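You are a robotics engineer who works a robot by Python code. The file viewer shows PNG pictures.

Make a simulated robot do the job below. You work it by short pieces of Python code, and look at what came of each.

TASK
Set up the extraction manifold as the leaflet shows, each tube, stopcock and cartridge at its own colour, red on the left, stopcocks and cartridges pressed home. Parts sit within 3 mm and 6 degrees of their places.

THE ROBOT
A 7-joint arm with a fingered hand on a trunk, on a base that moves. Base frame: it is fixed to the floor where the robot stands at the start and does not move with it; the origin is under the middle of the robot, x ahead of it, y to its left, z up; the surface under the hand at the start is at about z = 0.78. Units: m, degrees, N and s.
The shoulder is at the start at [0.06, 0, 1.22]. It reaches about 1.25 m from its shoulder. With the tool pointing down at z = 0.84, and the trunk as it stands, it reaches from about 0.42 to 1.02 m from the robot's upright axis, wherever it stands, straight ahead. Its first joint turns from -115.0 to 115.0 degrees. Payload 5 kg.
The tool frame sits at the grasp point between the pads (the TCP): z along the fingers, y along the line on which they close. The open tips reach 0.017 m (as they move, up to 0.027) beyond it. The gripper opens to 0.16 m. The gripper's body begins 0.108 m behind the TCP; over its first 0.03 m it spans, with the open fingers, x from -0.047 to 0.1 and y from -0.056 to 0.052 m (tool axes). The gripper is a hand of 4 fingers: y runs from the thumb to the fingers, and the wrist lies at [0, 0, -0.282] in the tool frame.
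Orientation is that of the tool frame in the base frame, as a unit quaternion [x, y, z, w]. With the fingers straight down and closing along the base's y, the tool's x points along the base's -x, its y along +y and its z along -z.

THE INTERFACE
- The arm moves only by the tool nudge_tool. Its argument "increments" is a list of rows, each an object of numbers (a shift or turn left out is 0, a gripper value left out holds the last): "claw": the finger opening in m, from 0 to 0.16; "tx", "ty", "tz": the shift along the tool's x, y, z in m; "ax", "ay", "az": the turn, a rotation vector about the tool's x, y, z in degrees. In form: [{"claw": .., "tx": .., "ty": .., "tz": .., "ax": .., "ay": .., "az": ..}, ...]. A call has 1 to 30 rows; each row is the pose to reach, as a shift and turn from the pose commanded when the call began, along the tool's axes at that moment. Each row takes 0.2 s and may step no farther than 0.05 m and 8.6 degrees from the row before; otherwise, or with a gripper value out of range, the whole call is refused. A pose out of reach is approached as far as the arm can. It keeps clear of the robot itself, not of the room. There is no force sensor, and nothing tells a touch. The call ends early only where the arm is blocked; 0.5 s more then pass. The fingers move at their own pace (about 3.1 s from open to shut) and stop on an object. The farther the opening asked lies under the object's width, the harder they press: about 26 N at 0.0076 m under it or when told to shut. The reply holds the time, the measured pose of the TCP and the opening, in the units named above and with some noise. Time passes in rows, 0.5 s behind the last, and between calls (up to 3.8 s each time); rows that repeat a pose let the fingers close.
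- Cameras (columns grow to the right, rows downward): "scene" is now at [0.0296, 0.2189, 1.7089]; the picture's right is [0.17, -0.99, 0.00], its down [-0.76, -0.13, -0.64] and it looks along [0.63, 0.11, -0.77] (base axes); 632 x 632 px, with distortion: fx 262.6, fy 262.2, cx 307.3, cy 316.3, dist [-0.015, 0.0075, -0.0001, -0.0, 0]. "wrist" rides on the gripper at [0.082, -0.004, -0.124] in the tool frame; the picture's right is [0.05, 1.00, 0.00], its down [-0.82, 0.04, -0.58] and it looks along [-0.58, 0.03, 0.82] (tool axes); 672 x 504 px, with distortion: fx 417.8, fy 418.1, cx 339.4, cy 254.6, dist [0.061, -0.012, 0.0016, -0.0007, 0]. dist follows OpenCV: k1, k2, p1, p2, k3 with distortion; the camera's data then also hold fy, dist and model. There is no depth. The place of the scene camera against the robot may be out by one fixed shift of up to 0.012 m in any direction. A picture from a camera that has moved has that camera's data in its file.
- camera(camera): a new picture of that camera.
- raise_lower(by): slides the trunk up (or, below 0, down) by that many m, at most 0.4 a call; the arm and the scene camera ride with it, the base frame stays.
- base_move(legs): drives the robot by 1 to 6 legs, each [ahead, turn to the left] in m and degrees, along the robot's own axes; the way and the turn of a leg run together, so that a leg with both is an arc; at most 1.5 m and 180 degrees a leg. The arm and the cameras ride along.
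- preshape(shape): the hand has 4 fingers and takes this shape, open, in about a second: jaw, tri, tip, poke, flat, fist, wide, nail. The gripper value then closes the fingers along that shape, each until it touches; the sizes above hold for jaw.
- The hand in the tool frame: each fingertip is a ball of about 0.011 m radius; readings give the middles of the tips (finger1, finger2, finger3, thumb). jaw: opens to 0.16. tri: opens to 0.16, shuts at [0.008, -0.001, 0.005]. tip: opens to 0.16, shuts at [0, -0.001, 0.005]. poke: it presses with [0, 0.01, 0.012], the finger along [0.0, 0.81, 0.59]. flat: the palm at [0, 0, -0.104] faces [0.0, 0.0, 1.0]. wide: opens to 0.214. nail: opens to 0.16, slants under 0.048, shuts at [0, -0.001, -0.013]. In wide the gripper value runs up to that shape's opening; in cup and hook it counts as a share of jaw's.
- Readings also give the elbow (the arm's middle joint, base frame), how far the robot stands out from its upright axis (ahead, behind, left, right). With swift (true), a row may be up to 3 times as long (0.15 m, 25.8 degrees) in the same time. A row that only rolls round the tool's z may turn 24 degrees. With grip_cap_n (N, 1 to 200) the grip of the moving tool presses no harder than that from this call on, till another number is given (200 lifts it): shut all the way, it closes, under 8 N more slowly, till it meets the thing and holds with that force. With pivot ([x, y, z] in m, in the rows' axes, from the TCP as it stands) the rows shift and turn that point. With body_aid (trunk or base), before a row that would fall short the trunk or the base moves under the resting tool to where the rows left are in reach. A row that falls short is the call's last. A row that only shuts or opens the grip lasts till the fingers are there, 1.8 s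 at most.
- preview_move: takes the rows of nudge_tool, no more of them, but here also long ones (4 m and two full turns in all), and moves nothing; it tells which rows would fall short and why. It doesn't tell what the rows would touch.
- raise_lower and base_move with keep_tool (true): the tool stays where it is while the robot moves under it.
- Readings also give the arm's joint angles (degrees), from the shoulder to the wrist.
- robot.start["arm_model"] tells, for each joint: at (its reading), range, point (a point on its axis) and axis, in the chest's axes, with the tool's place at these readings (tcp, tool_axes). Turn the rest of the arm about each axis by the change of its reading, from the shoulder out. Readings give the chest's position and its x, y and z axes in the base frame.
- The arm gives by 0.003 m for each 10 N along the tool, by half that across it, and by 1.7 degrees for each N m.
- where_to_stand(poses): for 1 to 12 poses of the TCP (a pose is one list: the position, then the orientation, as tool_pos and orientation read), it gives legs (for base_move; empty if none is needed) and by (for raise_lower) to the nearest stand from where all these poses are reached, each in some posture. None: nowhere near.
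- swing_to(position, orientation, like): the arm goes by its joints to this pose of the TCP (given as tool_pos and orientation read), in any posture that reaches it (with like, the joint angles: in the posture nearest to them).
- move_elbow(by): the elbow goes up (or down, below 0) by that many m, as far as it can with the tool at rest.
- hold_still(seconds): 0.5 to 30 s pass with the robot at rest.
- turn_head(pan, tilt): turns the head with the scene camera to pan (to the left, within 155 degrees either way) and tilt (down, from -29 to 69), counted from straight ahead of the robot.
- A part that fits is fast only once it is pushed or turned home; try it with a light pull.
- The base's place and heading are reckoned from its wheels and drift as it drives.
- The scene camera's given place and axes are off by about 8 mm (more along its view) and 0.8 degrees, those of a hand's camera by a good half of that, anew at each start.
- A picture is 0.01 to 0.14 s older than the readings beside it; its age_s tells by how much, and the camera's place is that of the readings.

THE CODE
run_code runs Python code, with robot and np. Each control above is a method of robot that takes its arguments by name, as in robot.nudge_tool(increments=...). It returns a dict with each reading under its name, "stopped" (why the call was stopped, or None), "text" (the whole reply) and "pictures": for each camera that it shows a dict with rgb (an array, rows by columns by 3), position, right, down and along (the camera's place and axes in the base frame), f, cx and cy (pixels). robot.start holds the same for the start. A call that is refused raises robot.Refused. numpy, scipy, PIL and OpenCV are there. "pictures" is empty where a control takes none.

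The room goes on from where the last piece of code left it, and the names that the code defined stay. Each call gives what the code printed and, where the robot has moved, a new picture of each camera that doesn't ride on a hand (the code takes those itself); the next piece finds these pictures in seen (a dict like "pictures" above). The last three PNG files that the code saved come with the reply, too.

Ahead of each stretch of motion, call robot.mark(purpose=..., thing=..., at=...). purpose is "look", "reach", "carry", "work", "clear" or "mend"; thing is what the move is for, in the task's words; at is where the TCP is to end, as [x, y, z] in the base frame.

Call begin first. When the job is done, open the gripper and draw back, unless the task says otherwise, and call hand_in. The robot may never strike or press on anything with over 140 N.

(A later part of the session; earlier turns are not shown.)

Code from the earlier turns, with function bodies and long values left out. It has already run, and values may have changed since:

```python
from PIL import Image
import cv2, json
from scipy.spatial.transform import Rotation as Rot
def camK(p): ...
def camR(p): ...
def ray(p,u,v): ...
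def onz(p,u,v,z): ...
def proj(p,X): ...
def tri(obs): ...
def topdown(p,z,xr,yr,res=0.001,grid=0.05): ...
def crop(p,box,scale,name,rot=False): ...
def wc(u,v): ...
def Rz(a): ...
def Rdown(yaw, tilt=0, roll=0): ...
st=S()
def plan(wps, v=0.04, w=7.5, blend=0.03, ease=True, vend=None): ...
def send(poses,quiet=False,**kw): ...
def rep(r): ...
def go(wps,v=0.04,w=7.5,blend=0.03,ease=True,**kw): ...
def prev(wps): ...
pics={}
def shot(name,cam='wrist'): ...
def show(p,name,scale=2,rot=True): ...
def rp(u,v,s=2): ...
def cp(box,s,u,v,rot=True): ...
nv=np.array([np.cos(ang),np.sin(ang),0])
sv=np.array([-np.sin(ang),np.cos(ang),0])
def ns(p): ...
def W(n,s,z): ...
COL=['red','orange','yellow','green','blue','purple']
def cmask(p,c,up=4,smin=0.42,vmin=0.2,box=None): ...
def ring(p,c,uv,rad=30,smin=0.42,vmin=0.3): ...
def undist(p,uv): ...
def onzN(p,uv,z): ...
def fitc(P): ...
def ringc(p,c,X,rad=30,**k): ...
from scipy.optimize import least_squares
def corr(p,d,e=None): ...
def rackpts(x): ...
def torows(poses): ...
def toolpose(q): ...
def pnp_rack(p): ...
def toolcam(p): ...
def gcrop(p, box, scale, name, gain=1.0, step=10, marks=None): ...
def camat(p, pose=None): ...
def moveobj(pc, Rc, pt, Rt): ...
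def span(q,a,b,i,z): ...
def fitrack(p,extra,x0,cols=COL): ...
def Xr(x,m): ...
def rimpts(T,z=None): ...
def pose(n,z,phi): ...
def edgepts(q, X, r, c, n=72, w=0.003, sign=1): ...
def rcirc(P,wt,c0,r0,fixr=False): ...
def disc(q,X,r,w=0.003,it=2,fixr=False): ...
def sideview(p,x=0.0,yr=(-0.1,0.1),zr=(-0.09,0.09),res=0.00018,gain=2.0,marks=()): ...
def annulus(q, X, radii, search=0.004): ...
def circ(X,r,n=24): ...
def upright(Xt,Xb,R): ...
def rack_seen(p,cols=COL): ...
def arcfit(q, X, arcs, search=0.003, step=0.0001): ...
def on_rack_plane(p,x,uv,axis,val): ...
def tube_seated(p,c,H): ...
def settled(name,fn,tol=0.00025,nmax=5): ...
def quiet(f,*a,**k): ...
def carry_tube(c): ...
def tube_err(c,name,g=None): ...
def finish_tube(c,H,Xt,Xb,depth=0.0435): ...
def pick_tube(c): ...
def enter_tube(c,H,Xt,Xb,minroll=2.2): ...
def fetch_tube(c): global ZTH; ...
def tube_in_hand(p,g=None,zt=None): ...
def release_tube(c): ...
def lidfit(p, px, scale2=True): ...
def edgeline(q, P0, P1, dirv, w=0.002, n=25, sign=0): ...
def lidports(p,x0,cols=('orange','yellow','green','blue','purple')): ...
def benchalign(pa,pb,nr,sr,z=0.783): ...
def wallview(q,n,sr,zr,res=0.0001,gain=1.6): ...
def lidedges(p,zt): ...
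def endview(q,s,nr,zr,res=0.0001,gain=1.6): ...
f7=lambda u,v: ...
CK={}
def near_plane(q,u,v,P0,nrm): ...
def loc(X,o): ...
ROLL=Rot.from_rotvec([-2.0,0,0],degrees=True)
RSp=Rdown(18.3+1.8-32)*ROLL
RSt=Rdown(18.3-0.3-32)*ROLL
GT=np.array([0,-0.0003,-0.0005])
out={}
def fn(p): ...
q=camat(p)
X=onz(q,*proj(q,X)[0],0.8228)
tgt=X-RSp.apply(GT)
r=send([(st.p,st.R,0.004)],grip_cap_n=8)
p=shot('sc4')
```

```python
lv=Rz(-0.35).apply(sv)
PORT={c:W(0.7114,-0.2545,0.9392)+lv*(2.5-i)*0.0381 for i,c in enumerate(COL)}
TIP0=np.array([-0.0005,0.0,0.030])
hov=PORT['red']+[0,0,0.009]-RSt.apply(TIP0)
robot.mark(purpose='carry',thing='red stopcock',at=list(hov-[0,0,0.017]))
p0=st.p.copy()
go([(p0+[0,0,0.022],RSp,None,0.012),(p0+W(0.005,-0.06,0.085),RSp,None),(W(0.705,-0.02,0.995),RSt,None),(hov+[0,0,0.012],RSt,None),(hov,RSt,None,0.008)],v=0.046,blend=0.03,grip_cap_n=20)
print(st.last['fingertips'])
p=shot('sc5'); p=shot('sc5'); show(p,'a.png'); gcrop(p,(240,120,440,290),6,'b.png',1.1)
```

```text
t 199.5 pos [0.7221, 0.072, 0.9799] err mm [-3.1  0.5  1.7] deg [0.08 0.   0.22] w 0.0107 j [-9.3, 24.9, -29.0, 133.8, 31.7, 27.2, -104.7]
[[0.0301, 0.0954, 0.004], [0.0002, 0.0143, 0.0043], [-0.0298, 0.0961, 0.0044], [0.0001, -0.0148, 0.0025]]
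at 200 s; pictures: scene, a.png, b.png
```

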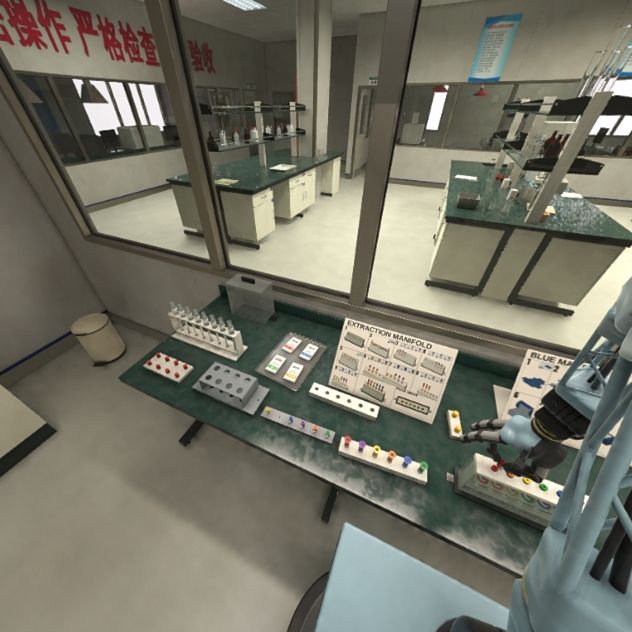

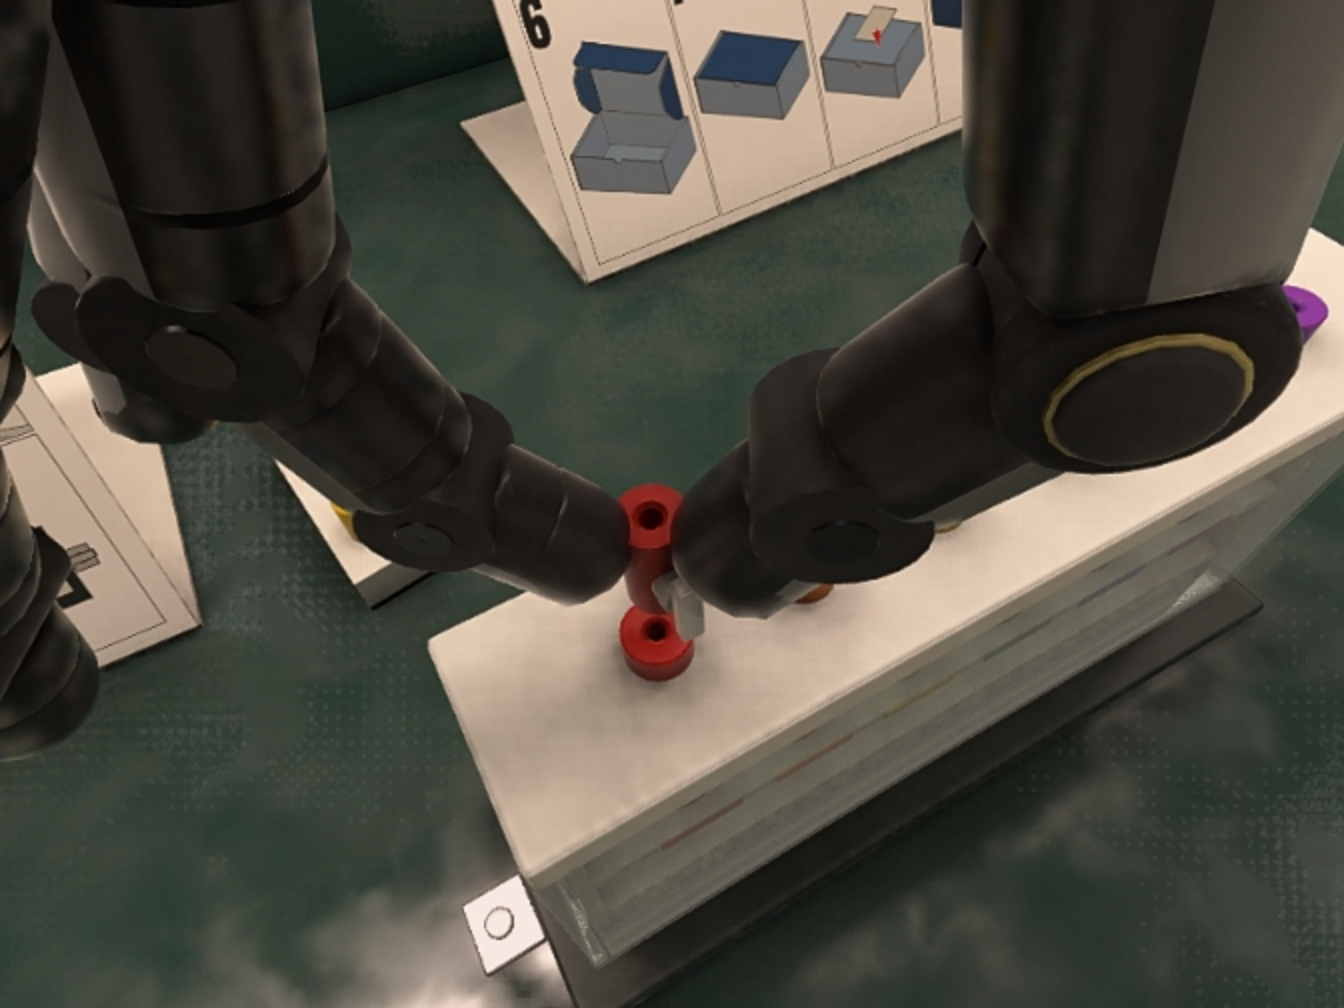

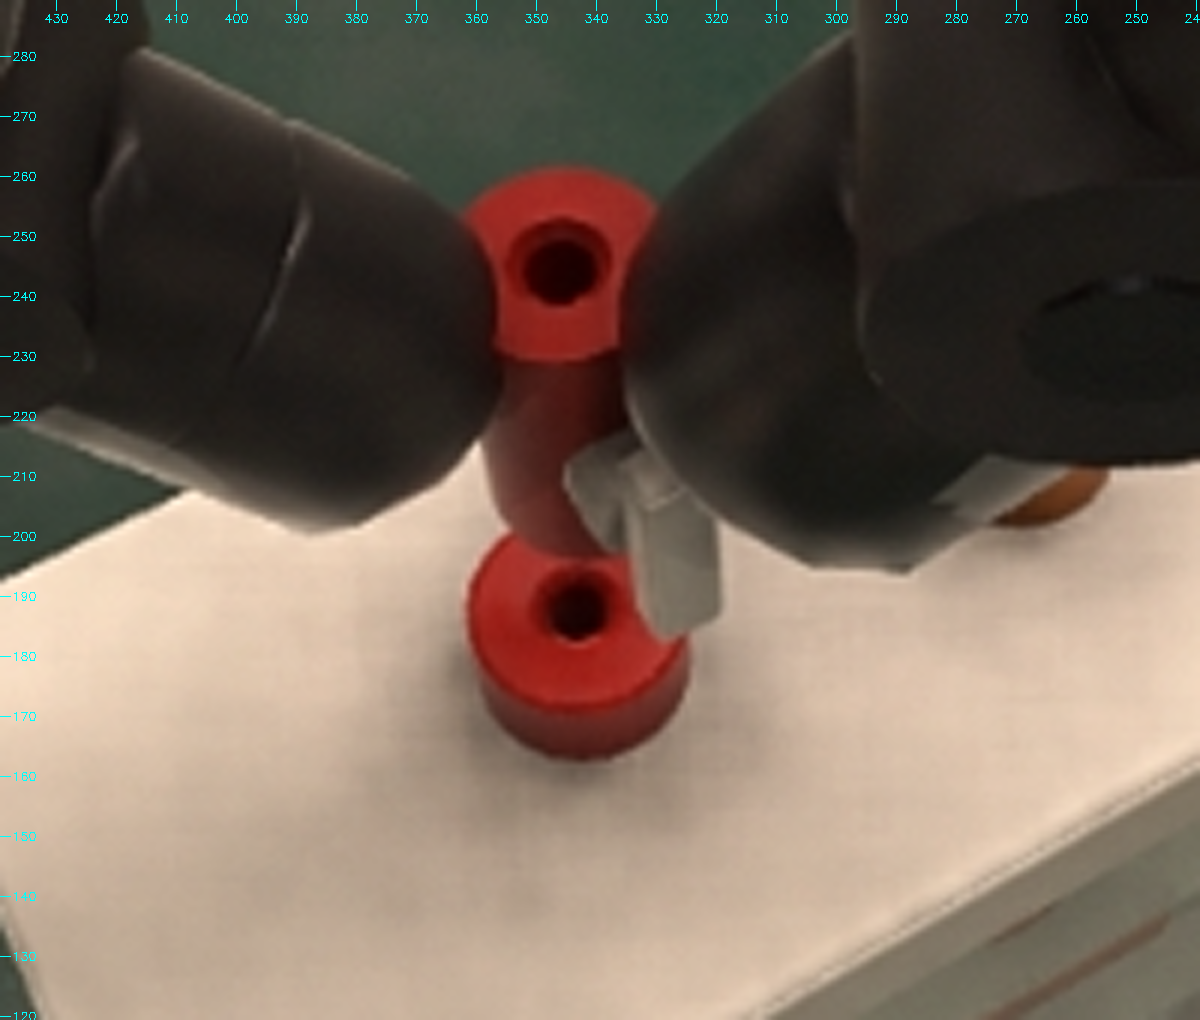

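```python
from scipy.ndimage import map_coordinates as mc, gaussian_filter1d
def edgefit(q,model,x0,sig0,reach=(4,2.5,1.5,1.2),xprior=None,sigpx=0.25,minstr=1.5,bias=None):
    # model(x) -> points (N,3), tangents (N,3), group names; fit by the strongest colour step along each normal
    im=q['rgb'].astype(np.float32); x=np.array(x0,float); xp=x.copy() if xprior is None else np.array(xprior,float); sig0=np.array(sig0,float)
    for R_ in reach:
        P,T,G=model(x); uv=proj(q,P); d=proj(q,P+T*1e-4)-uv; d/=np.linalg.norm(d,axis=1)[:,None]; nr=np.stack([-d[:,1],d[:,0]],1)
        t=np.arange(-R_-1,R_+1.01,0.125); S=uv[:,None]+t[None,:,None]*nr[:,None]
        v=np.mean([cv2.remap(im,(S[...,0]+k*d[:,0:1]).astype(np.float32),(S[...,1]+k*d[:,1:2]).astype(np.float32),cv2.INTER_CUBIC,borderMode=cv2.BORDER_REPLICATE) for k in (-0.6,0,0.6)],0)
        g=np.linalg.norm(gaussian_filter1d(v,4,axis=1,order=1),axis=2)*8; gw=g*np.exp(-0.5*(t/(R_*1.0))**2)
        pk=(g[:,1:-1]>=g[:,:-2])&(g[:,1:-1]>=g[:,2:])&(np.abs(t[1:-1])<=R_); k=np.where(pk,gw[:,1:-1],0).argmax(1)+1; i=np.arange(len(k))
        dl=0.5*(g[i,k-1]-g[i,k+1])/(g[i,k-1]-2*g[i,k]+g[i,k+1]-1e-9); off=t[k]+np.clip(dl,-1,1)*0.125
        w=np.clip((g[i,k]-minstr)/6,0,1)*pk.any(1)*np.all((uv>3)&(uv<[668,500]),1)
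        if bias: off=off-np.array([bias.get(a,0) for a in G])
        E=uv+off[:,None]*nr
        def f(y): return np.r_[w*((proj(q,model(y)[0])-E)*nr).sum(1)/sigpx,(y-xp)/sig0]
        o=least_squares(f,x,loss='soft_l1',x_scale=sig0); x=o.x
    res=-((proj(q,model(x)[0])-E)*nr).sum(1); G=np.array(G)
    info={a:(round(float(np.median(res[(G==a)&(w>0.2)])),2) if ((G==a)&(w>0.2)).any() else None) for a in dict.fromkeys(G)}
    return x,{str(k):v for k,v in info.items()},proj(q,model(x)[0]),np.sqrt(np.diag(np.linalg.inv(o.jac.T@o.jac)))
def arc(C,e1,e2,r,a0,a1,n):
    a=np.radians(np.linspace(a0,a1,n))[:,None]; return C+r*(np.cos(a)*e1+np.sin(a)*e2),-np.sin(a)*e1+np.cos(a)*e2
def seg(A,B,n):
    A=np.array(A,float);B=np.array(B,float); return np.linspace(A,B,n),np.tile((B-A)/np.linalg.norm(B-A),(n,1))
def pack(items): return np.vstack([i[1][0] for i in items]),np.vstack([i[1][1] for i in items]),sum([[i[0]]*len(i[1][0]) for i in items],[])
TCp=toolcam(pics['sc5'])['position']
SD=dict(r=6.7e-3,h=24.2e-3,ri=3.0e-3,rb=2.15e-3,db=0.9e-3,l0=11e-3,l1=14.5e-3,lw=2e-3,lz1=22.3e-3)
def cockframe(x):
    Rr=Rot.from_rotvec([x[3],x[4],0],degrees=True); return x[:3]*1e-3,Rr.apply([1,0,0.]),Rr.apply([0,1,0.]),Rr.apply([0,0,1.]),Rr*Rot.from_rotvec([0,0,x[5]],degrees=True)
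def cockmodel(x,D=SD,sgn=1):
    # x: top centre (mm), tilt about x, y, heading of the handle (deg), tool frame
    C,ex,ey,ez,Rh=cockframe(x); hx,hy=Rh.apply([1,0,0.]),Rh.apply([0,1,0.]); B=C+ez*D['h']
    c=TCp-C; al=np.degrees(np.arctan2(c@ey,c@ex)); sa=al+np.degrees(np.arccos(D['r']/np.hypot(c@ex,c@ey))); sl=np.cos(np.radians(sa))*ex+np.sin(np.radians(sa))*ey
    it=[('far',arc(C,ex,ey,D['r'],140,220,20)),('near',arc(C,ex,ey,D['r'],-24,24,14)),('csk',arc(C,ex,ey,D['ri'],100,260,12)),('bore',arc(C+ez*D['db'],ex,ey,D['rb'],60,300,12)),
        ('side',seg(C+sl*D['r']+ez*0.017,C+sl*D['r']+ez*0.0235,8)),('foot',arc(B,ex,ey,D['r'],0,80,18))]
    if abs(x[5])<90:
        k=0.0002
        it+=[('levL',seg(C+hx*(D['l0']+k)+hy*(D['lw']-k/2)+ez*0.014,C+hx*(D['l0']+k)+hy*(D['lw']-k/2)+ez*0.021,6)),
             ('levR',seg(C+hx*(D['l1']-k)-hy*(D['lw']-k/2)+ez*0.009,C+hx*(D['l1']-k)-hy*(D['lw']-k/2)+ez*0.021,10)),
             ('levB',seg(C+hx*D['l1']-hy*0.0012+ez*D['lz1'],C+hx*D['l1']+hy*0.0012+ez*D['lz1'],5))]
    return pack(it)
def tooldown(R): 
    d=R.inv().apply([0,0,-1.]); return np.degrees(-d[1]),np.degrees(d[0])
print(tooldown(RSp))
x3,inf,uv3,sd=edgefit(toolcam(pics['sc3']),cockmodel,[-0.5,0.4,-0.5,*tooldown(RSp),-32],[3,3,0.3,3,3,10]); print(np.round(x3,2),inf,np.round(sd,2))
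x4,inf,uv4,sd=edgefit(toolcam(pics['sc4']),cockmodel,[-0.5,1,-2,*tooldown(RSp),-30],[3,3,3,3,3,10]); print(np.round(x4,2),inf,np.round(sd,2))
x5,inf,uv5,sd=edgefit(toolcam(pics['sc5']),cockmodel,[-0.5,1,-3.8,*tooldown(RSp),-30],[3,3,3,3,3,10]); print(np.round(x5,2),inf,np.round(sd,2))
b=(310,160,375,270)
Image.fromarray(np.hstack([gcrop(pics[k],b,7,None,1.2,marks=u) for k,u in [('sc3',uv3),('sc4',uv4),('sc5',uv5)]])).save('a.png')
```

```text
(np.float64(1.9995938681840395), np.float64(2.4848083448933725e-17))
[ -0.79   0.46   0.05   1.76  -0.53 -34.79] {'far': 0.05, 'near': -0.02, 'csk': -0.29, 'bore': 0.15, 'side': -0.15, 'foot': -0.05, 'levL': None, 'levR': 0.01, 'levB': 0.43} [0.15 0.03 0.24 0.12 0.13 0.26]
[ -0.8    0.95  -1.54   2.56  -0.48 -31.38] {'far': -0.07, 'near': -0.07, 'csk': -0.35, 'bore': 0.22, 'side': -0.31, 'foot': -0.17, 'levL': -0.95, 'levR': 0.03, 'levB': 0.78} [0.18 0.04 0.27 0.16 0.15 0.27]
[ -1.85   1.43  -1.94   3.86  -0.56 -31.64] {'far': -0.03, 'near': -0.02, 'csk': -0.2, 'bore': 0.09, 'side': -0.11, 'foot': -0.01, 'levL': -0.41, 'levR': 0.15, 'levB': 0.26} [0.15 0.03 0.22 0.12 0.14 0.23]
at 200 s; pictures: a.png
```

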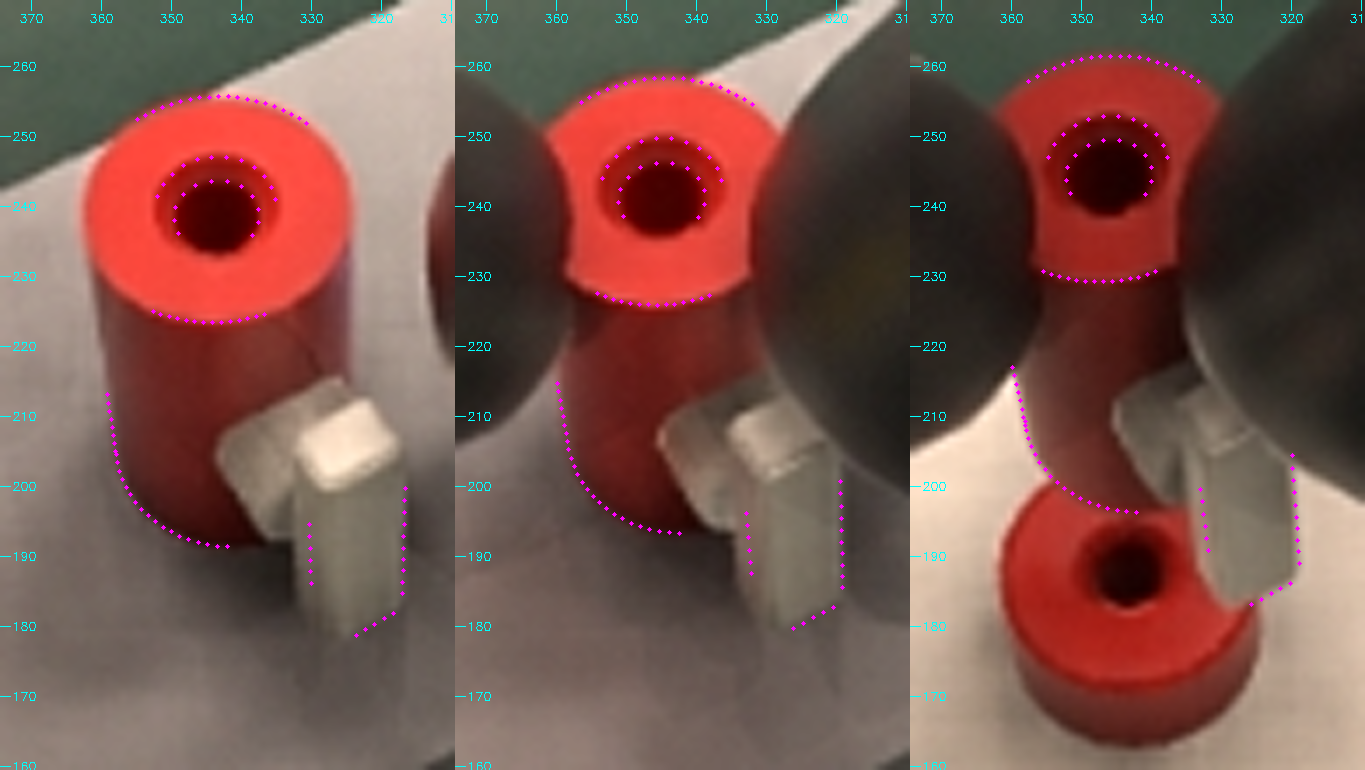

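```python
q1=camat(pics['sc1'])
Image.fromarray(np.hstack([gcrop(pics['sc1'],b_,10,None,1.2,step=5) for b_ in [(415,120,460,190),(318,118,358,188),(215,115,260,185)]])).save('a.png')
Image.fromarray(np.hstack([gcrop(pics['sc2'],(415,80,480,165),10,None,1.2,step=5),gcrop(pics['sc2'],(305,140,365,225),10,None,1.2,step=5)])).save('b.png')
LD=dict(w=0.0582,l=0.2846,ph=0.0105,r=0.0079)
def lidmodel(x,c='red',left=True):
    # x: place of port c's top (n,s,z in mm, commanded frame), yaw
    C=W(*(x[:3]*1e-3)); en=Rz(x[3]).apply(nv); es=Rz(x[3]).apply(sv); ez=np.array([0,0,1.]); i=COL.index(c); M=C-es*(2.5-i)*0.0381-ez*LD['ph']
    a=148
    it=[('ptop',arc(C,en,es,LD['r'],a-100,a+20,24)),('pfoot',arc(C-ez*LD['ph'],en,es,LD['r'],a-60,a+70,24)),('pbore',arc(C-ez*0.0009,en,es,0.00215,a+60,a+300,12))]
    if left:
        it+=[('lfar',seg(M+en*LD['w']/2+es*0.139,M+en*LD['w']/2+es*0.118,10)),('lend',seg(M+es*LD['l']/2+en*0.026,M+es*LD['l']/2-en*0.026,14))]
    it+=[('lnear',seg(M-en*LD['w']/2+es*0.135-ez*0.0117,M-en*LD['w']/2-es*0.09-ez*0.0117,40))]
    return pack(it)
for k in range(3):
    p=shot('sc5'); q=camat(p)
    xl,inf,uvl,sd=edgefit(q,lidmodel,[713.5,-159.5,938,-0.3],[4,4,4,1],reach=(7,4,2.5,1.5)); print(np.round(xl,2),inf,np.round(sd,2))
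    x5,inf,uv5,sd=edgefit(toolcam(p),cockmodel,[-1.5,1.3,-2.5,3.5,-0.5,-31],[3,3,3,3,3,10]); print(np.round(x5,2))
gcrop(p,(150,40,480,260),4,'c.png',1.0,marks=uvl)
```

```text
[ 7.1928e+02 -1.5997e+02  9.2693e+02 -4.8000e-01] {'ptop': 0.11, 'pfoot': -0.01, 'pbore': 0.68, 'lfar': -0.04, 'lend': 0.04, 'lnear': -0.02} [0.06 0.03 0.15 0.02]
[ -1.87   1.42  -1.91   3.85  -0.55 -31.62]
[ 7.1933e+02 -1.5995e+02  9.2675e+02 -4.8000e-01] {'ptop': 0.02, 'pfoot': 0.28, 'pbore': 0.33, 'lfar': -0.13, 'lend': 0.03, 'lnear': -0.02} [0.06 0.03 0.16 0.02]
[ -1.88   1.43  -1.9    3.86  -0.54 -31.63]
[ 7.1930e+02 -1.5996e+02  9.2678e+02 -4.7000e-01] {'ptop': -0.05, 'pfoot': 0.3, 'pbore': 0.43, 'lfar': -0.15, 'lend': 0.04, 'lnear': -0.03} [0.06 0.03 0.16 0.02]
[ -1.86   1.43  -1.93   3.87  -0.58 -31.58]
at 200 s; pictures: a.png, b.png, c.png
```

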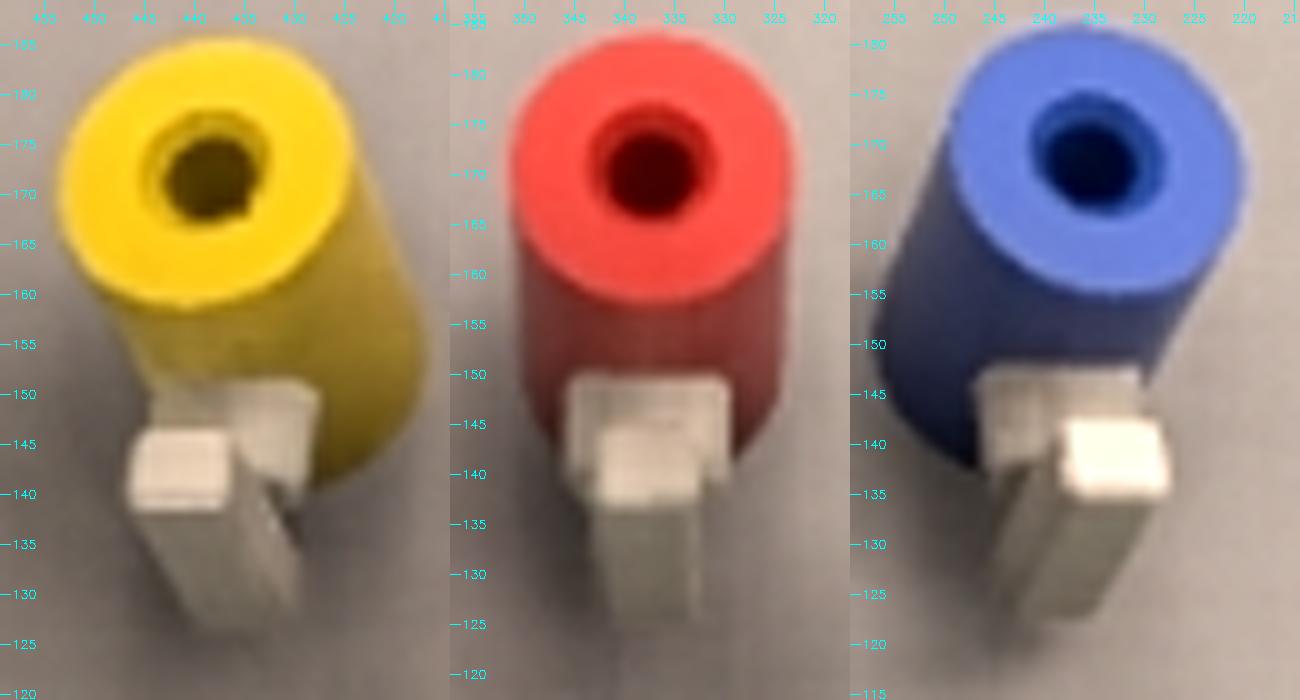

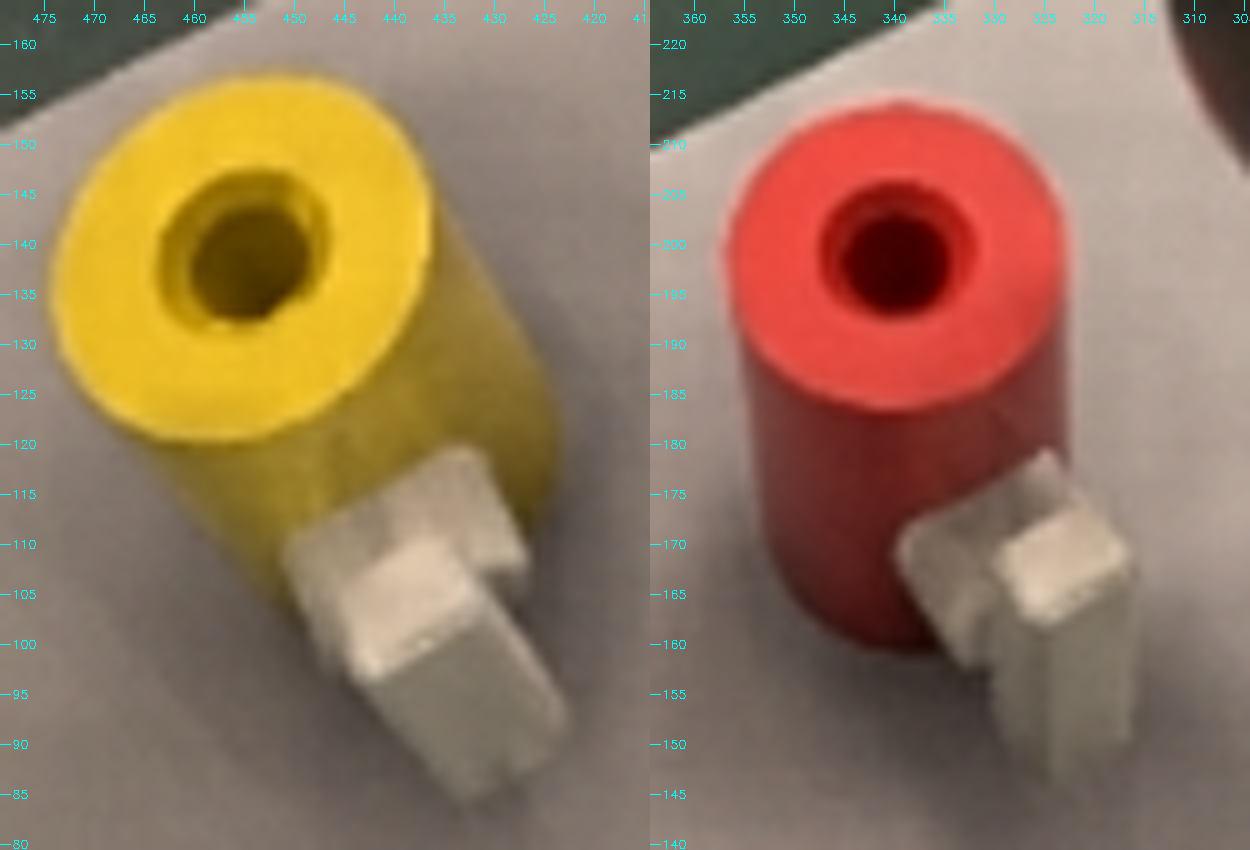

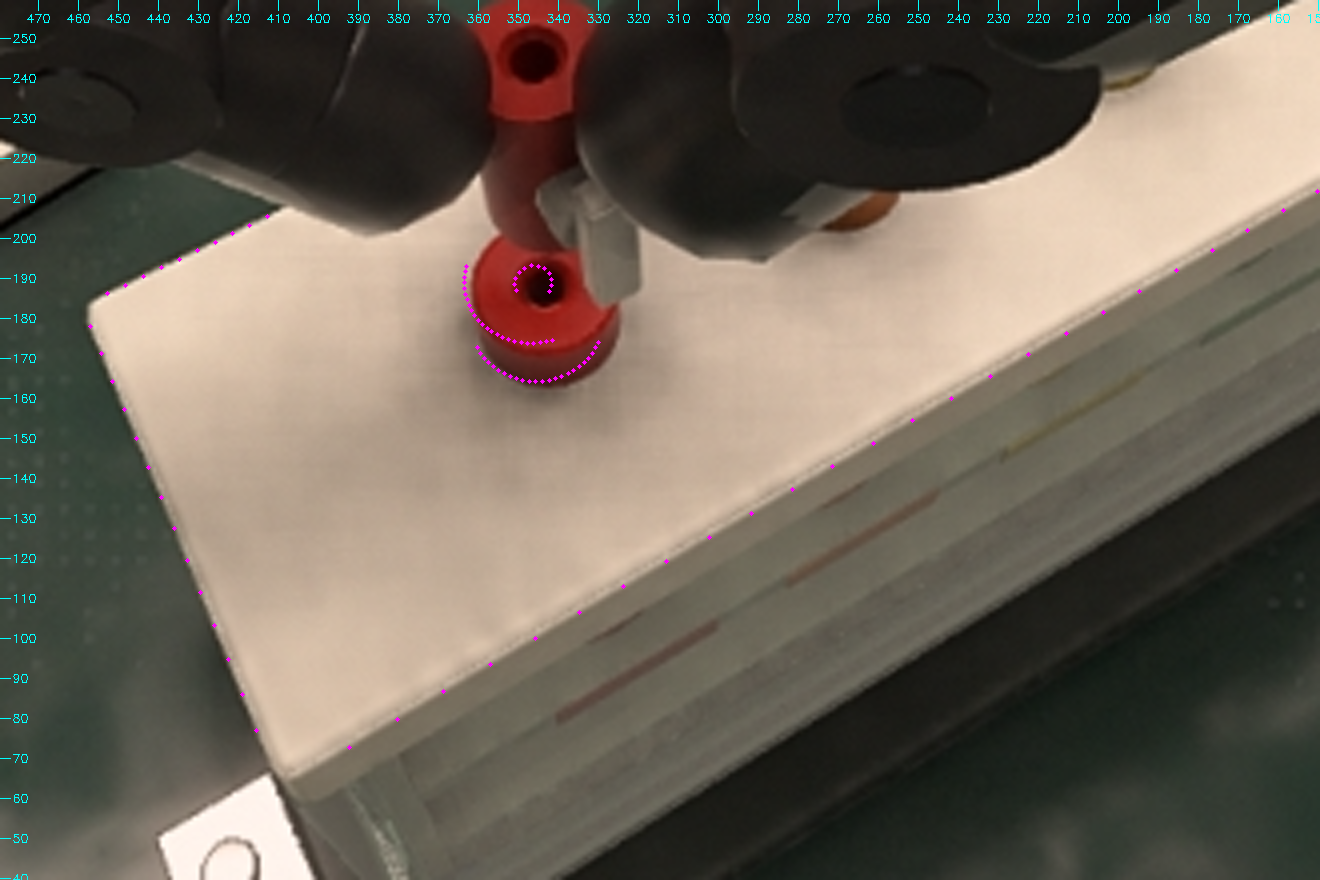

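```python
def lidmodel(x,c='red',left=True,extra=()):
    C=W(*(x[:3]*1e-3)); en=Rz(x[3]).apply(nv); es=Rz(x[3]).apply(sv); ez=np.array([0,0,1.]); i=COL.index(c); M=C-es*(2.5-i)*0.0381-ez*LD['ph']
    a=148; P=lambda k:C-es*(COL.index(k)-i)*0.0381
    it=[('ptop',arc(C,en,es,LD['r'],a-100,a+20,24)),('pfoot',arc(C-ez*LD['ph'],en,es,LD['r'],a-60,a+70,24)),('pbore',arc(C-ez*0.0009,en,es,0.00215,a+60,a+300,12))]
    if left:
        it+=[('lfar',seg(M+en*LD['w']/2+es*0.139,M+en*LD['w']/2+es*0.118,10)),('lend',seg(M+es*LD['l']/2+en*0.026-ez*0.0005,M+es*LD['l']/2-en*0.026-ez*0.0005,14))]
    it+=[('lnear',seg(M-en*LD['w']/2+es*0.135-ez*0.0009,M-en*LD['w']/2-es*0.09-ez*0.0009,30))]
    for k,top,a0,a1 in extra: it+=[(k,arc(P(k)-ez*(0 if top else LD['ph']),en,es,LD['r'],a0,a1,14))]
    return pack(it)
ex=[('orange',0,140,210),('purple',1,200,340)]
for ph in [0.010,0.0105,0.011]:
    LD['ph']=ph
    xl,inf,uvl,sd=edgefit(q,lambda x:lidmodel(x,extra=ex),[714.3,-159.5,937.5,-0.4],[4,4,4,1],reach=(3,2,1.5)); print(ph,np.round(xl,2).tolist(),inf,np.round(sd,2))
gcrop(p,(0,40,480,400),3,'c.png',1.0,marks=uvl)
# lever heading in the strip, from the middle of its top face
for nm,c,uv in [('sc1','red',(337.6,140.6)),('sc1','yellow',(441.4,142.6)),('sc1','blue',(232.9,138.7)),('sc1','purple',cp((0,100,170,200),8,352,511)),('sc1','orange',cp((0,100,170,200),8,1252,540)),('sc2','red',(323.1,168.0)),('sc2','yellow',(438.8,103.5)),('sc3','red',(324.6,205.8))]:
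    qq=camat(pics[nm]); z=0.8238 if nm=='sc1' else 0.8228
    T=annulus(qq,CK[c]*[1,1,0]+[0,0,z],[0.0067,0.003],0.004)[0]
    o=[]
    for dz in (0.004,0.0046):
        d=onz(qq,*uv,z-dz)-T; o+=[round(np.hypot(*d[:2])*1000,2),round(np.degrees(np.arctan2(-d@sv,-d@nv)),1)]
    print(nm,c,o)
```

```text
0.01 [713.34, -158.71, 938.04, -0.49] {'ptop': 0.03, 'pfoot': 0.03, 'pbore': -0.11, 'lfar': -0.2, 'lend': -0.28, 'lnear': -0.13, 'orange': 0.05, 'purple': 0.03} [0.03 0.03 0.07 0.02]
0.0105 [713.48, -158.82, 937.88, -0.46] {'ptop': 0.25, 'pfoot': -0.14, 'pbore': -0.17, 'lfar': 1.35, 'lend': -0.43, 'lnear': -0.11, 'orange': -0.18, 'purple': 0.23} [0.04 0.03 0.08 0.02]
0.011 [713.65, -158.93, 937.8, -0.47] {'ptop': 0.56, 'pfoot': -0.18, 'pbore': -0.23, 'lfar': 1.03, 'lend': -0.57, 'lnear': -0.09, 'orange': -0.33, 'purple': 0.26} [0.04 0.04 0.09 0.02]
sc1 red [np.float64(13.2), np.float64(2.4), np.float64(12.98), np.float64(2.4)]
sc1 yellow [np.float64(12.97), np.float64(3.0), np.float64(12.75), np.float64(2.3)]
sc1 blue [np.float64(12.92), np.float64(1.7), np.float64(12.7), np.float64(2.4)]
sc1 purple [np.float64(12.97), np.float64(0.6), np.float64(12.75), np.float64(2.0)]
sc1 orange [np.float64(12.95), np.float64(-0.1), np.float64(12.72), np.float64(1.9)]
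sc2 red [np.float64(13.09), np.float64(1.5), np.float64(12.86), np.float64(2.1)]
sc2 yellow [np.float64(13.3), np.float64(3.0), np.float64(13.07), np.float64(2.8)]
sc3 red [np.float64(13.09), np.float64(1.7), np.float64(12.81), np.float64(2.4)]
at 200 s; pictures: c.png
```

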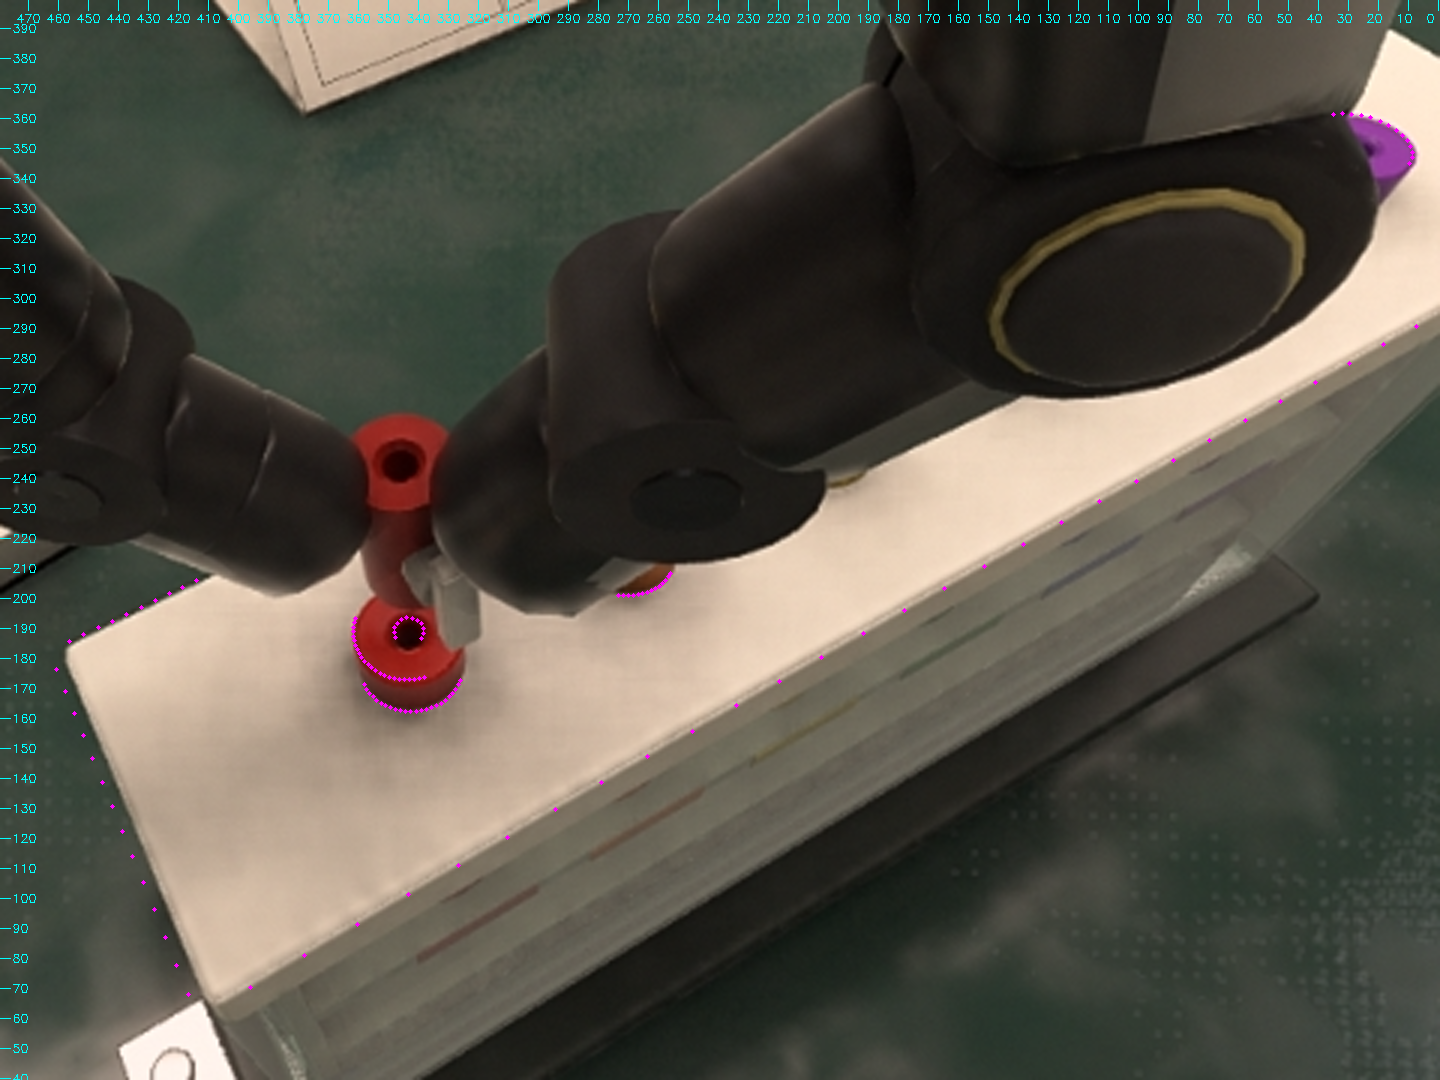

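```python
LD.update(ph=0.010,l=0.2805,w=0.0575)
SD.update(lw=2.4e-3,l1=14.8e-3,l0=10.8e-3,h=24.0e-3,lz1=22.3e-3,ri=2.95e-3)
x3,inf,uv3,sd=edgefit(toolcam(pics['sc3']),cockmodel,[-0.5,0.4,-0.5,*tooldown(RSp),-32],[3,3,0.3,3,3,10]); print(np.round(x3,2),inf)
x4,inf,uv4,sd=edgefit(toolcam(pics['sc4']),cockmodel,[-0.5,1,-2,*tooldown(RSp),-30],[3,3,3,3,3,10]); print(np.round(x4,2),inf)
x5,inf,uv5,sd=edgefit(toolcam(p),cockmodel,[-1.5,1.3,-2.5,3.5,-0.5,-29],[3,3,3,3,3,10]); print(np.round(x5,2),inf)
xl,inf,uvl,sd=edgefit(q,lambda x:lidmodel(x,extra=ex),[713.3,-158.7,938,-0.4],[4,4,4,1],reach=(3,2,1.5)); print(np.round(xl,2).tolist(),inf)
def cockstate(xc,xl,pose=None):
    tp,tR=pose if pose else (st.p,st.R)
    C,ex_,ey_,ez_,Rh=cockframe(xc); Pp=W(*(xl[:3]*1e-3))
    top=tp+tR.apply(C)-Pp; foot=tp+tR.apply(C+ez_*SD['h'])-Pp; tip=tp+tR.apply(C+ez_*(SD['h']+0.007))-Pp; h=tR.apply(Rh.apply([1,0,0.]))
    print('top',np.round(ns(top)*1000,1),'foot',np.round(ns(foot)*1000,1),'tip',np.round(ns(tip)*1000,1),'handle',round(np.degrees(np.arctan2(-h@sv,-h@nv))-xl[3],1))
    return top,foot,tip
def cockgoal(xc,xl,gap,flip=0):
    # tool pose that stands the part upright over the port, handle to the front, its foot at the gap
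    C,ex_,ey_,ez_,Rh=cockframe(xc); Rg=Rdown(18.3+xl[3])*Rh.inv()
    return W(*(xl[:3]*1e-3))+[0,0,gap]-Rg.apply(C+ez_*SD['h']),Rg
cockstate(x5,xl); g=cockgoal(x5,xl,0.0095); print(ns(g[0]-st.p),(st.R.inv()*g[1]).as_rotvec(degrees=True)); cockstate(x5,xl,g)
```

```text
[ -0.55   0.45  -0.32   1.95  -0.25 -32.  ] {'far': 0.06, 'near': -0.02, 'csk': -0.4, 'bore': 0.16, 'side': -0.07, 'foot': -0.03, 'levL': -0.24, 'levR': 0.17, 'levB': 0.46}
[ -0.33   0.92  -2.24   2.92  -0.18 -28.54] {'far': -0.04, 'near': -0.02, 'csk': -0.42, 'bore': 0.25, 'side': -0.12, 'foot': -0.08, 'levL': -0.33, 'levR': 0.17, 'levB': 0.42}
[ -1.97   1.44  -1.77   3.76  -0.52 -29.56] {'far': -0.06, 'near': -0.07, 'csk': -0.36, 'bore': 0.09, 'side': -0.18, 'foot': -0.11, 'levL': -0.52, 'levR': 0.2, 'levB': 0.9}
[713.14, -158.7, 938.07, -0.52] {'ptop': -0.07, 'pfoot': -0.26, 'pbore': -0.31, 'lfar': 0.91, 'lend': 0.02, 'lnear': 0.19, 'orange': -0.34, 'purple': -0.03}
top [ 0.3 -1.1 41.9] foot [ 0.1 -1.8 17.9] tip [-0.  -2.  10.9] handle -2.2
[-0.0002  0.001  -0.0085] [-1.74908798  0.62993551 -2.21175673]
top [ 0.   0.  33.5] foot [0.  0.  9.5] tip [0.  0.  2.5] handle 0.0
at 200 s; pictures: none, as the robot has not moved
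```

```python
def alongray(xc,dz):
    y=xc.copy(); C=xc[:3]*1e-3; y[:3]=1e3*(TCp+(C-TCp)*(C[2]+dz*1e-3-TCp[2])/(C[2]-TCp[2])); return y
xc=alongray(x5,-0.8); xc[4]=-0.2
g=cockgoal(xc,xl,0.0105)
send([(g[0]+[0,0,0.004],g[1],None),(g[0]+[0,0,0.001],g[1],None),(g[0],g[1],None)])
for k in range(2):
    p=shot('sc6'); q=camat(p)
    xl,inf,uvl,sd=edgefit(q,lambda x:lidmodel(x,extra=ex[:1]),xl,[2,2,1,0.3],reach=(5,3,2,1.5)); print(np.round(xl,2).tolist(),inf)
    x6,inf,uv6,sd=edgefit(toolcam(p),cockmodel,x5,[3,3,3,3,3,10],reach=(2,1.5,1.2)); print(np.round(x6,2),inf)
    cockstate(alongray(x6,-0.8),xl)
gcrop(p,(240,120,440,290),6,'a.png',1.2,marks=np.vstack([uvl,uv6])); show(p,'b.png')
```

```text
t 200.6 pos [0.724, 0.0744, 0.9697] err mm [-1.2  2.1 -0.2] deg [-0.31  0.11 -0.17] w 0.0107 j [-5.8, 25.7, -25.7, 133.8, 34.0, 26.3, -109.2]
[712.69, -158.98, 938.68, -0.18] {'ptop': 0.43, 'pfoot': -0.69, 'pbore': -0.23, 'lfar': 0.15, 'lend': 0.0, 'lnear': 0.07, 'orange': -0.71}
[ -1.26   1.39  -2.86   4.19  -0.04 -29.82] {'far': 0.01, 'near': 0.0, 'csk': -0.3, 'bore': 0.19, 'side': -0.13, 'foot': -0.02, 'levL': -0.07, 'levR': 0.03, 'levB': 1.66}
top [-0.2  0.5 35. ] foot [-0.4  0.4 11. ] tip [-0.4  0.4  4. ] handle -0.1
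[712.69, -158.99, 938.73, -0.18] {'ptop': 0.36, 'pfoot': -0.63, 'pbore': -0.39, 'lfar': 0.2, 'lend': 0.0, 'lnear': 0.09, 'orange': -0.64}
[ -1.29   1.39  -2.82   4.18  -0.05 -29.84] {'far': 0.01, 'near': -0.02, 'csk': -0.29, 'bore': 0.16, 'side': -0.12, 'foot': -0.0, 'levL': -0.08, 'levR': 0.03, 'levB': 1.66}
top [-0.2  0.5 34.9] foot [-0.3  0.4 10.9] tip [-0.4  0.4  3.9] handle -0.0
at 201 s; pictures: scene, a.png, b.png
```

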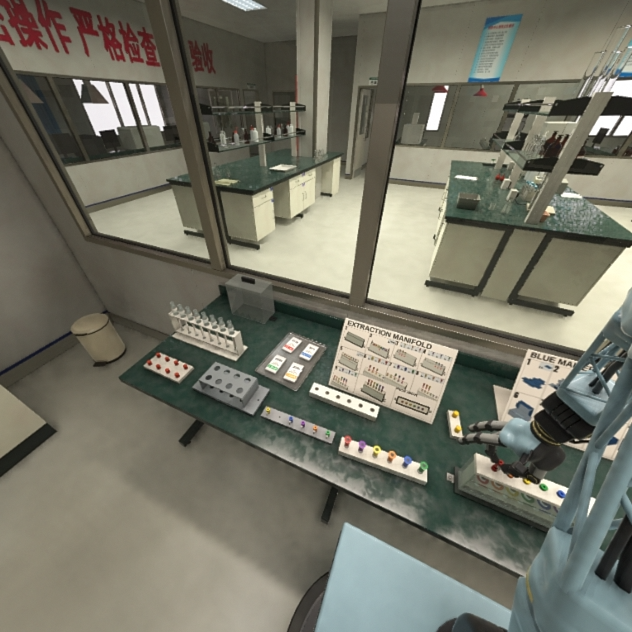

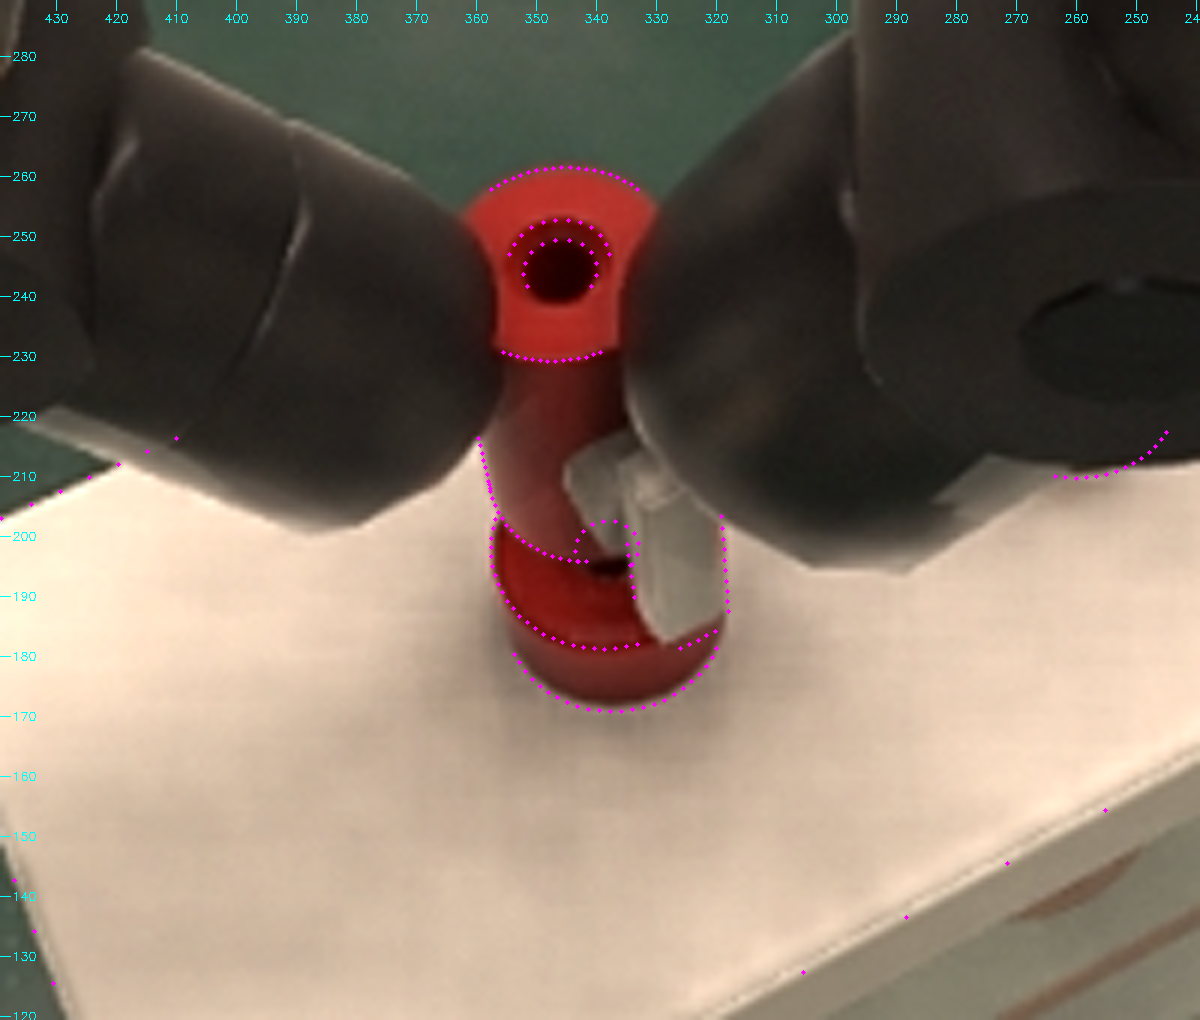

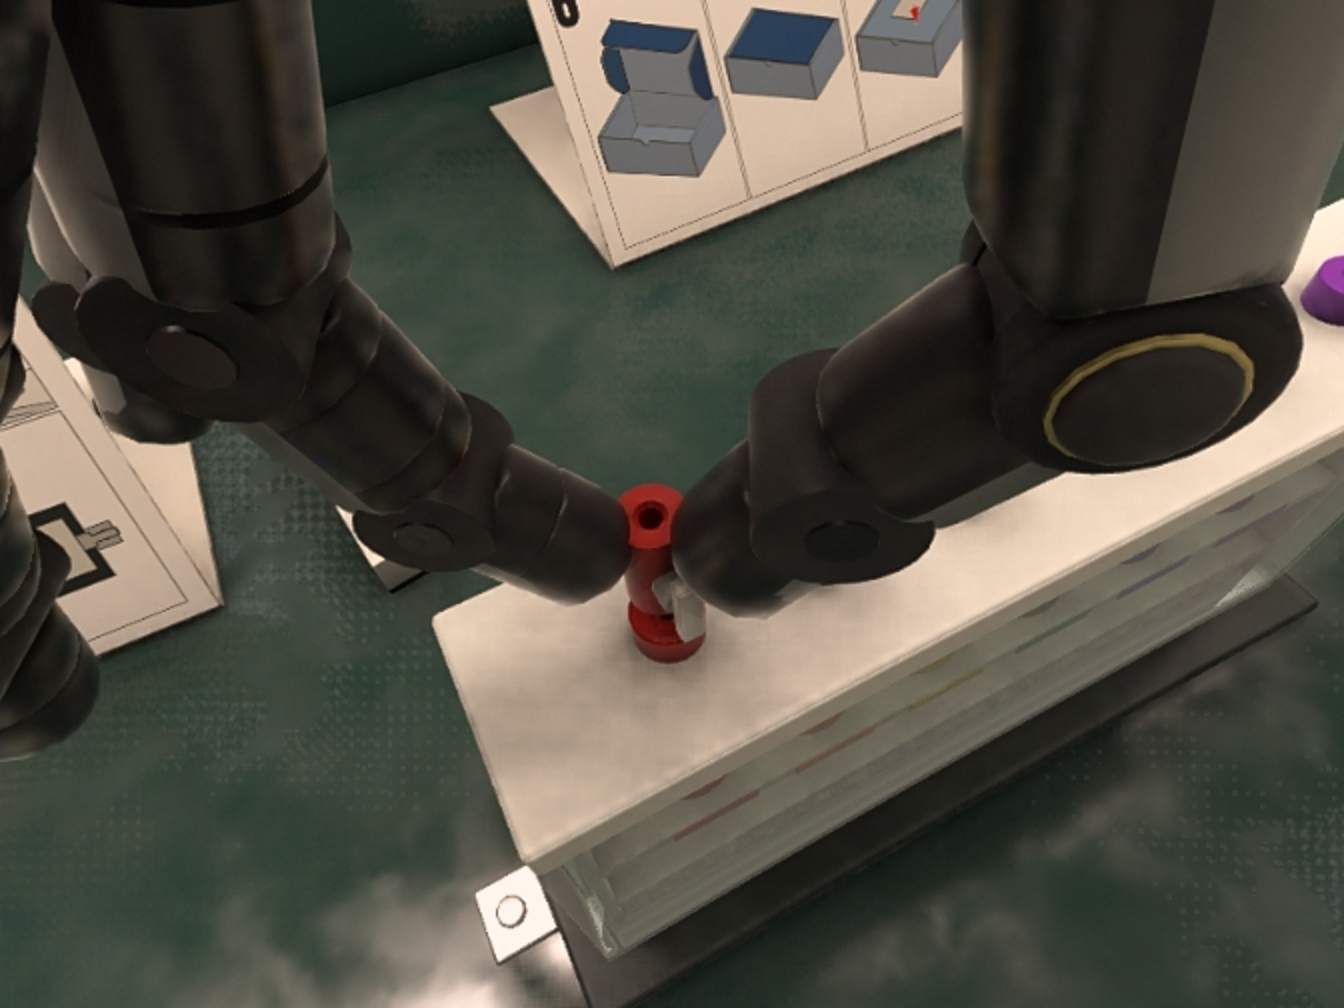

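```python
def lidmodel(x,c='red',left=True,extra=(),bore=False,a=148):
    C=W(*(x[:3]*1e-3)); en=Rz(x[3]).apply(nv); es=Rz(x[3]).apply(sv); ez=np.array([0,0,1.]); i=COL.index(c); M=C-es*(2.5-i)*0.0381-ez*LD['ph']
    P=lambda k:C-es*(COL.index(k)-i)*0.0381
    it=[('ptop',arc(C,en,es,LD['r'],a-80,a+15,20)),('pfoot',arc(C-ez*LD['ph'],en,es,LD['r'],a-60,a+70,30))]
    if bore: it+=[('pbore',arc(C-ez*0.0009,en,es,0.00215,a+60,a+300,12))]
    if left:
        it+=[('lfar',seg(M+en*LD['wf']+es*0.137,M+en*LD['wf']+es*0.128,6)),('lend',seg(M+es*LD['l']/2+en*0.026-ez*0.0005,M+es*LD['l']/2-en*0.026-ez*0.0005,10))]
    it+=[('lnear',seg(M-en*LD['wn']+es*0.135-ez*0.0009,M-en*LD['wn']-es*0.09-ez*0.0009,20))]
    for k,top,a0,a1 in extra: it+=[(k+str(top),arc(P(k)-ez*(0 if top else LD['ph']),en,es,LD['r'],a0,a1,14))]
    return pack(it)
q5=camat(pics['sc5']); ex=[('orange',0,140,210),('purple',1,200,340)]
def m5(x):
    LD.update(l=x[4]*1e-3,wf=x[5]*1e-3,wn=x[6]*1e-3); return lidmodel(x,extra=ex,bore=True)
xx,inf,uvl,sd=edgefit(q5,m5,[713.3,-158.7,938,-0.4,280.3,29,28.8],[4,4,4,1,2,1,1],reach=(3,2,1.5)); print(np.round(xx,2).tolist(),inf); m5(xx)
xl,inf,uvl,sd=edgefit(q,lambda x:lidmodel(x,extra=[('purple',0,90,170)]),xl,[2,2,2,0.5],reach=(3,2,1.5)); print(np.round(xl,2).tolist(),inf)
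cockstate(x6,xl)
gcrop(p,(0,40,480,400),3,'a.png',1.0,marks=uvl)
```

```text
[713.27, -158.7, 938.09, -0.53, 280.52, 28.13, 28.95] {'ptop': 0.03, 'pfoot': -0.09, 'pbore': -0.13, 'lfar': 0.01, 'lend': 0.01, 'lnear': 0.01, 'orange0': -0.07, 'purple1': -0.07}
[712.87, -159.04, 939.0, -0.23] {'ptop': 0.13, 'pfoot': -0.11, 'lfar': -0.24, 'lend': 0.03, 'lnear': 0.14, 'purple0': 0.08}
top [ 0.1  0.4 33.8] foot [-0.   0.3  9.8] tip [-0.   0.2  2.8] handle -0.0
at 201 s; pictures: a.png
```

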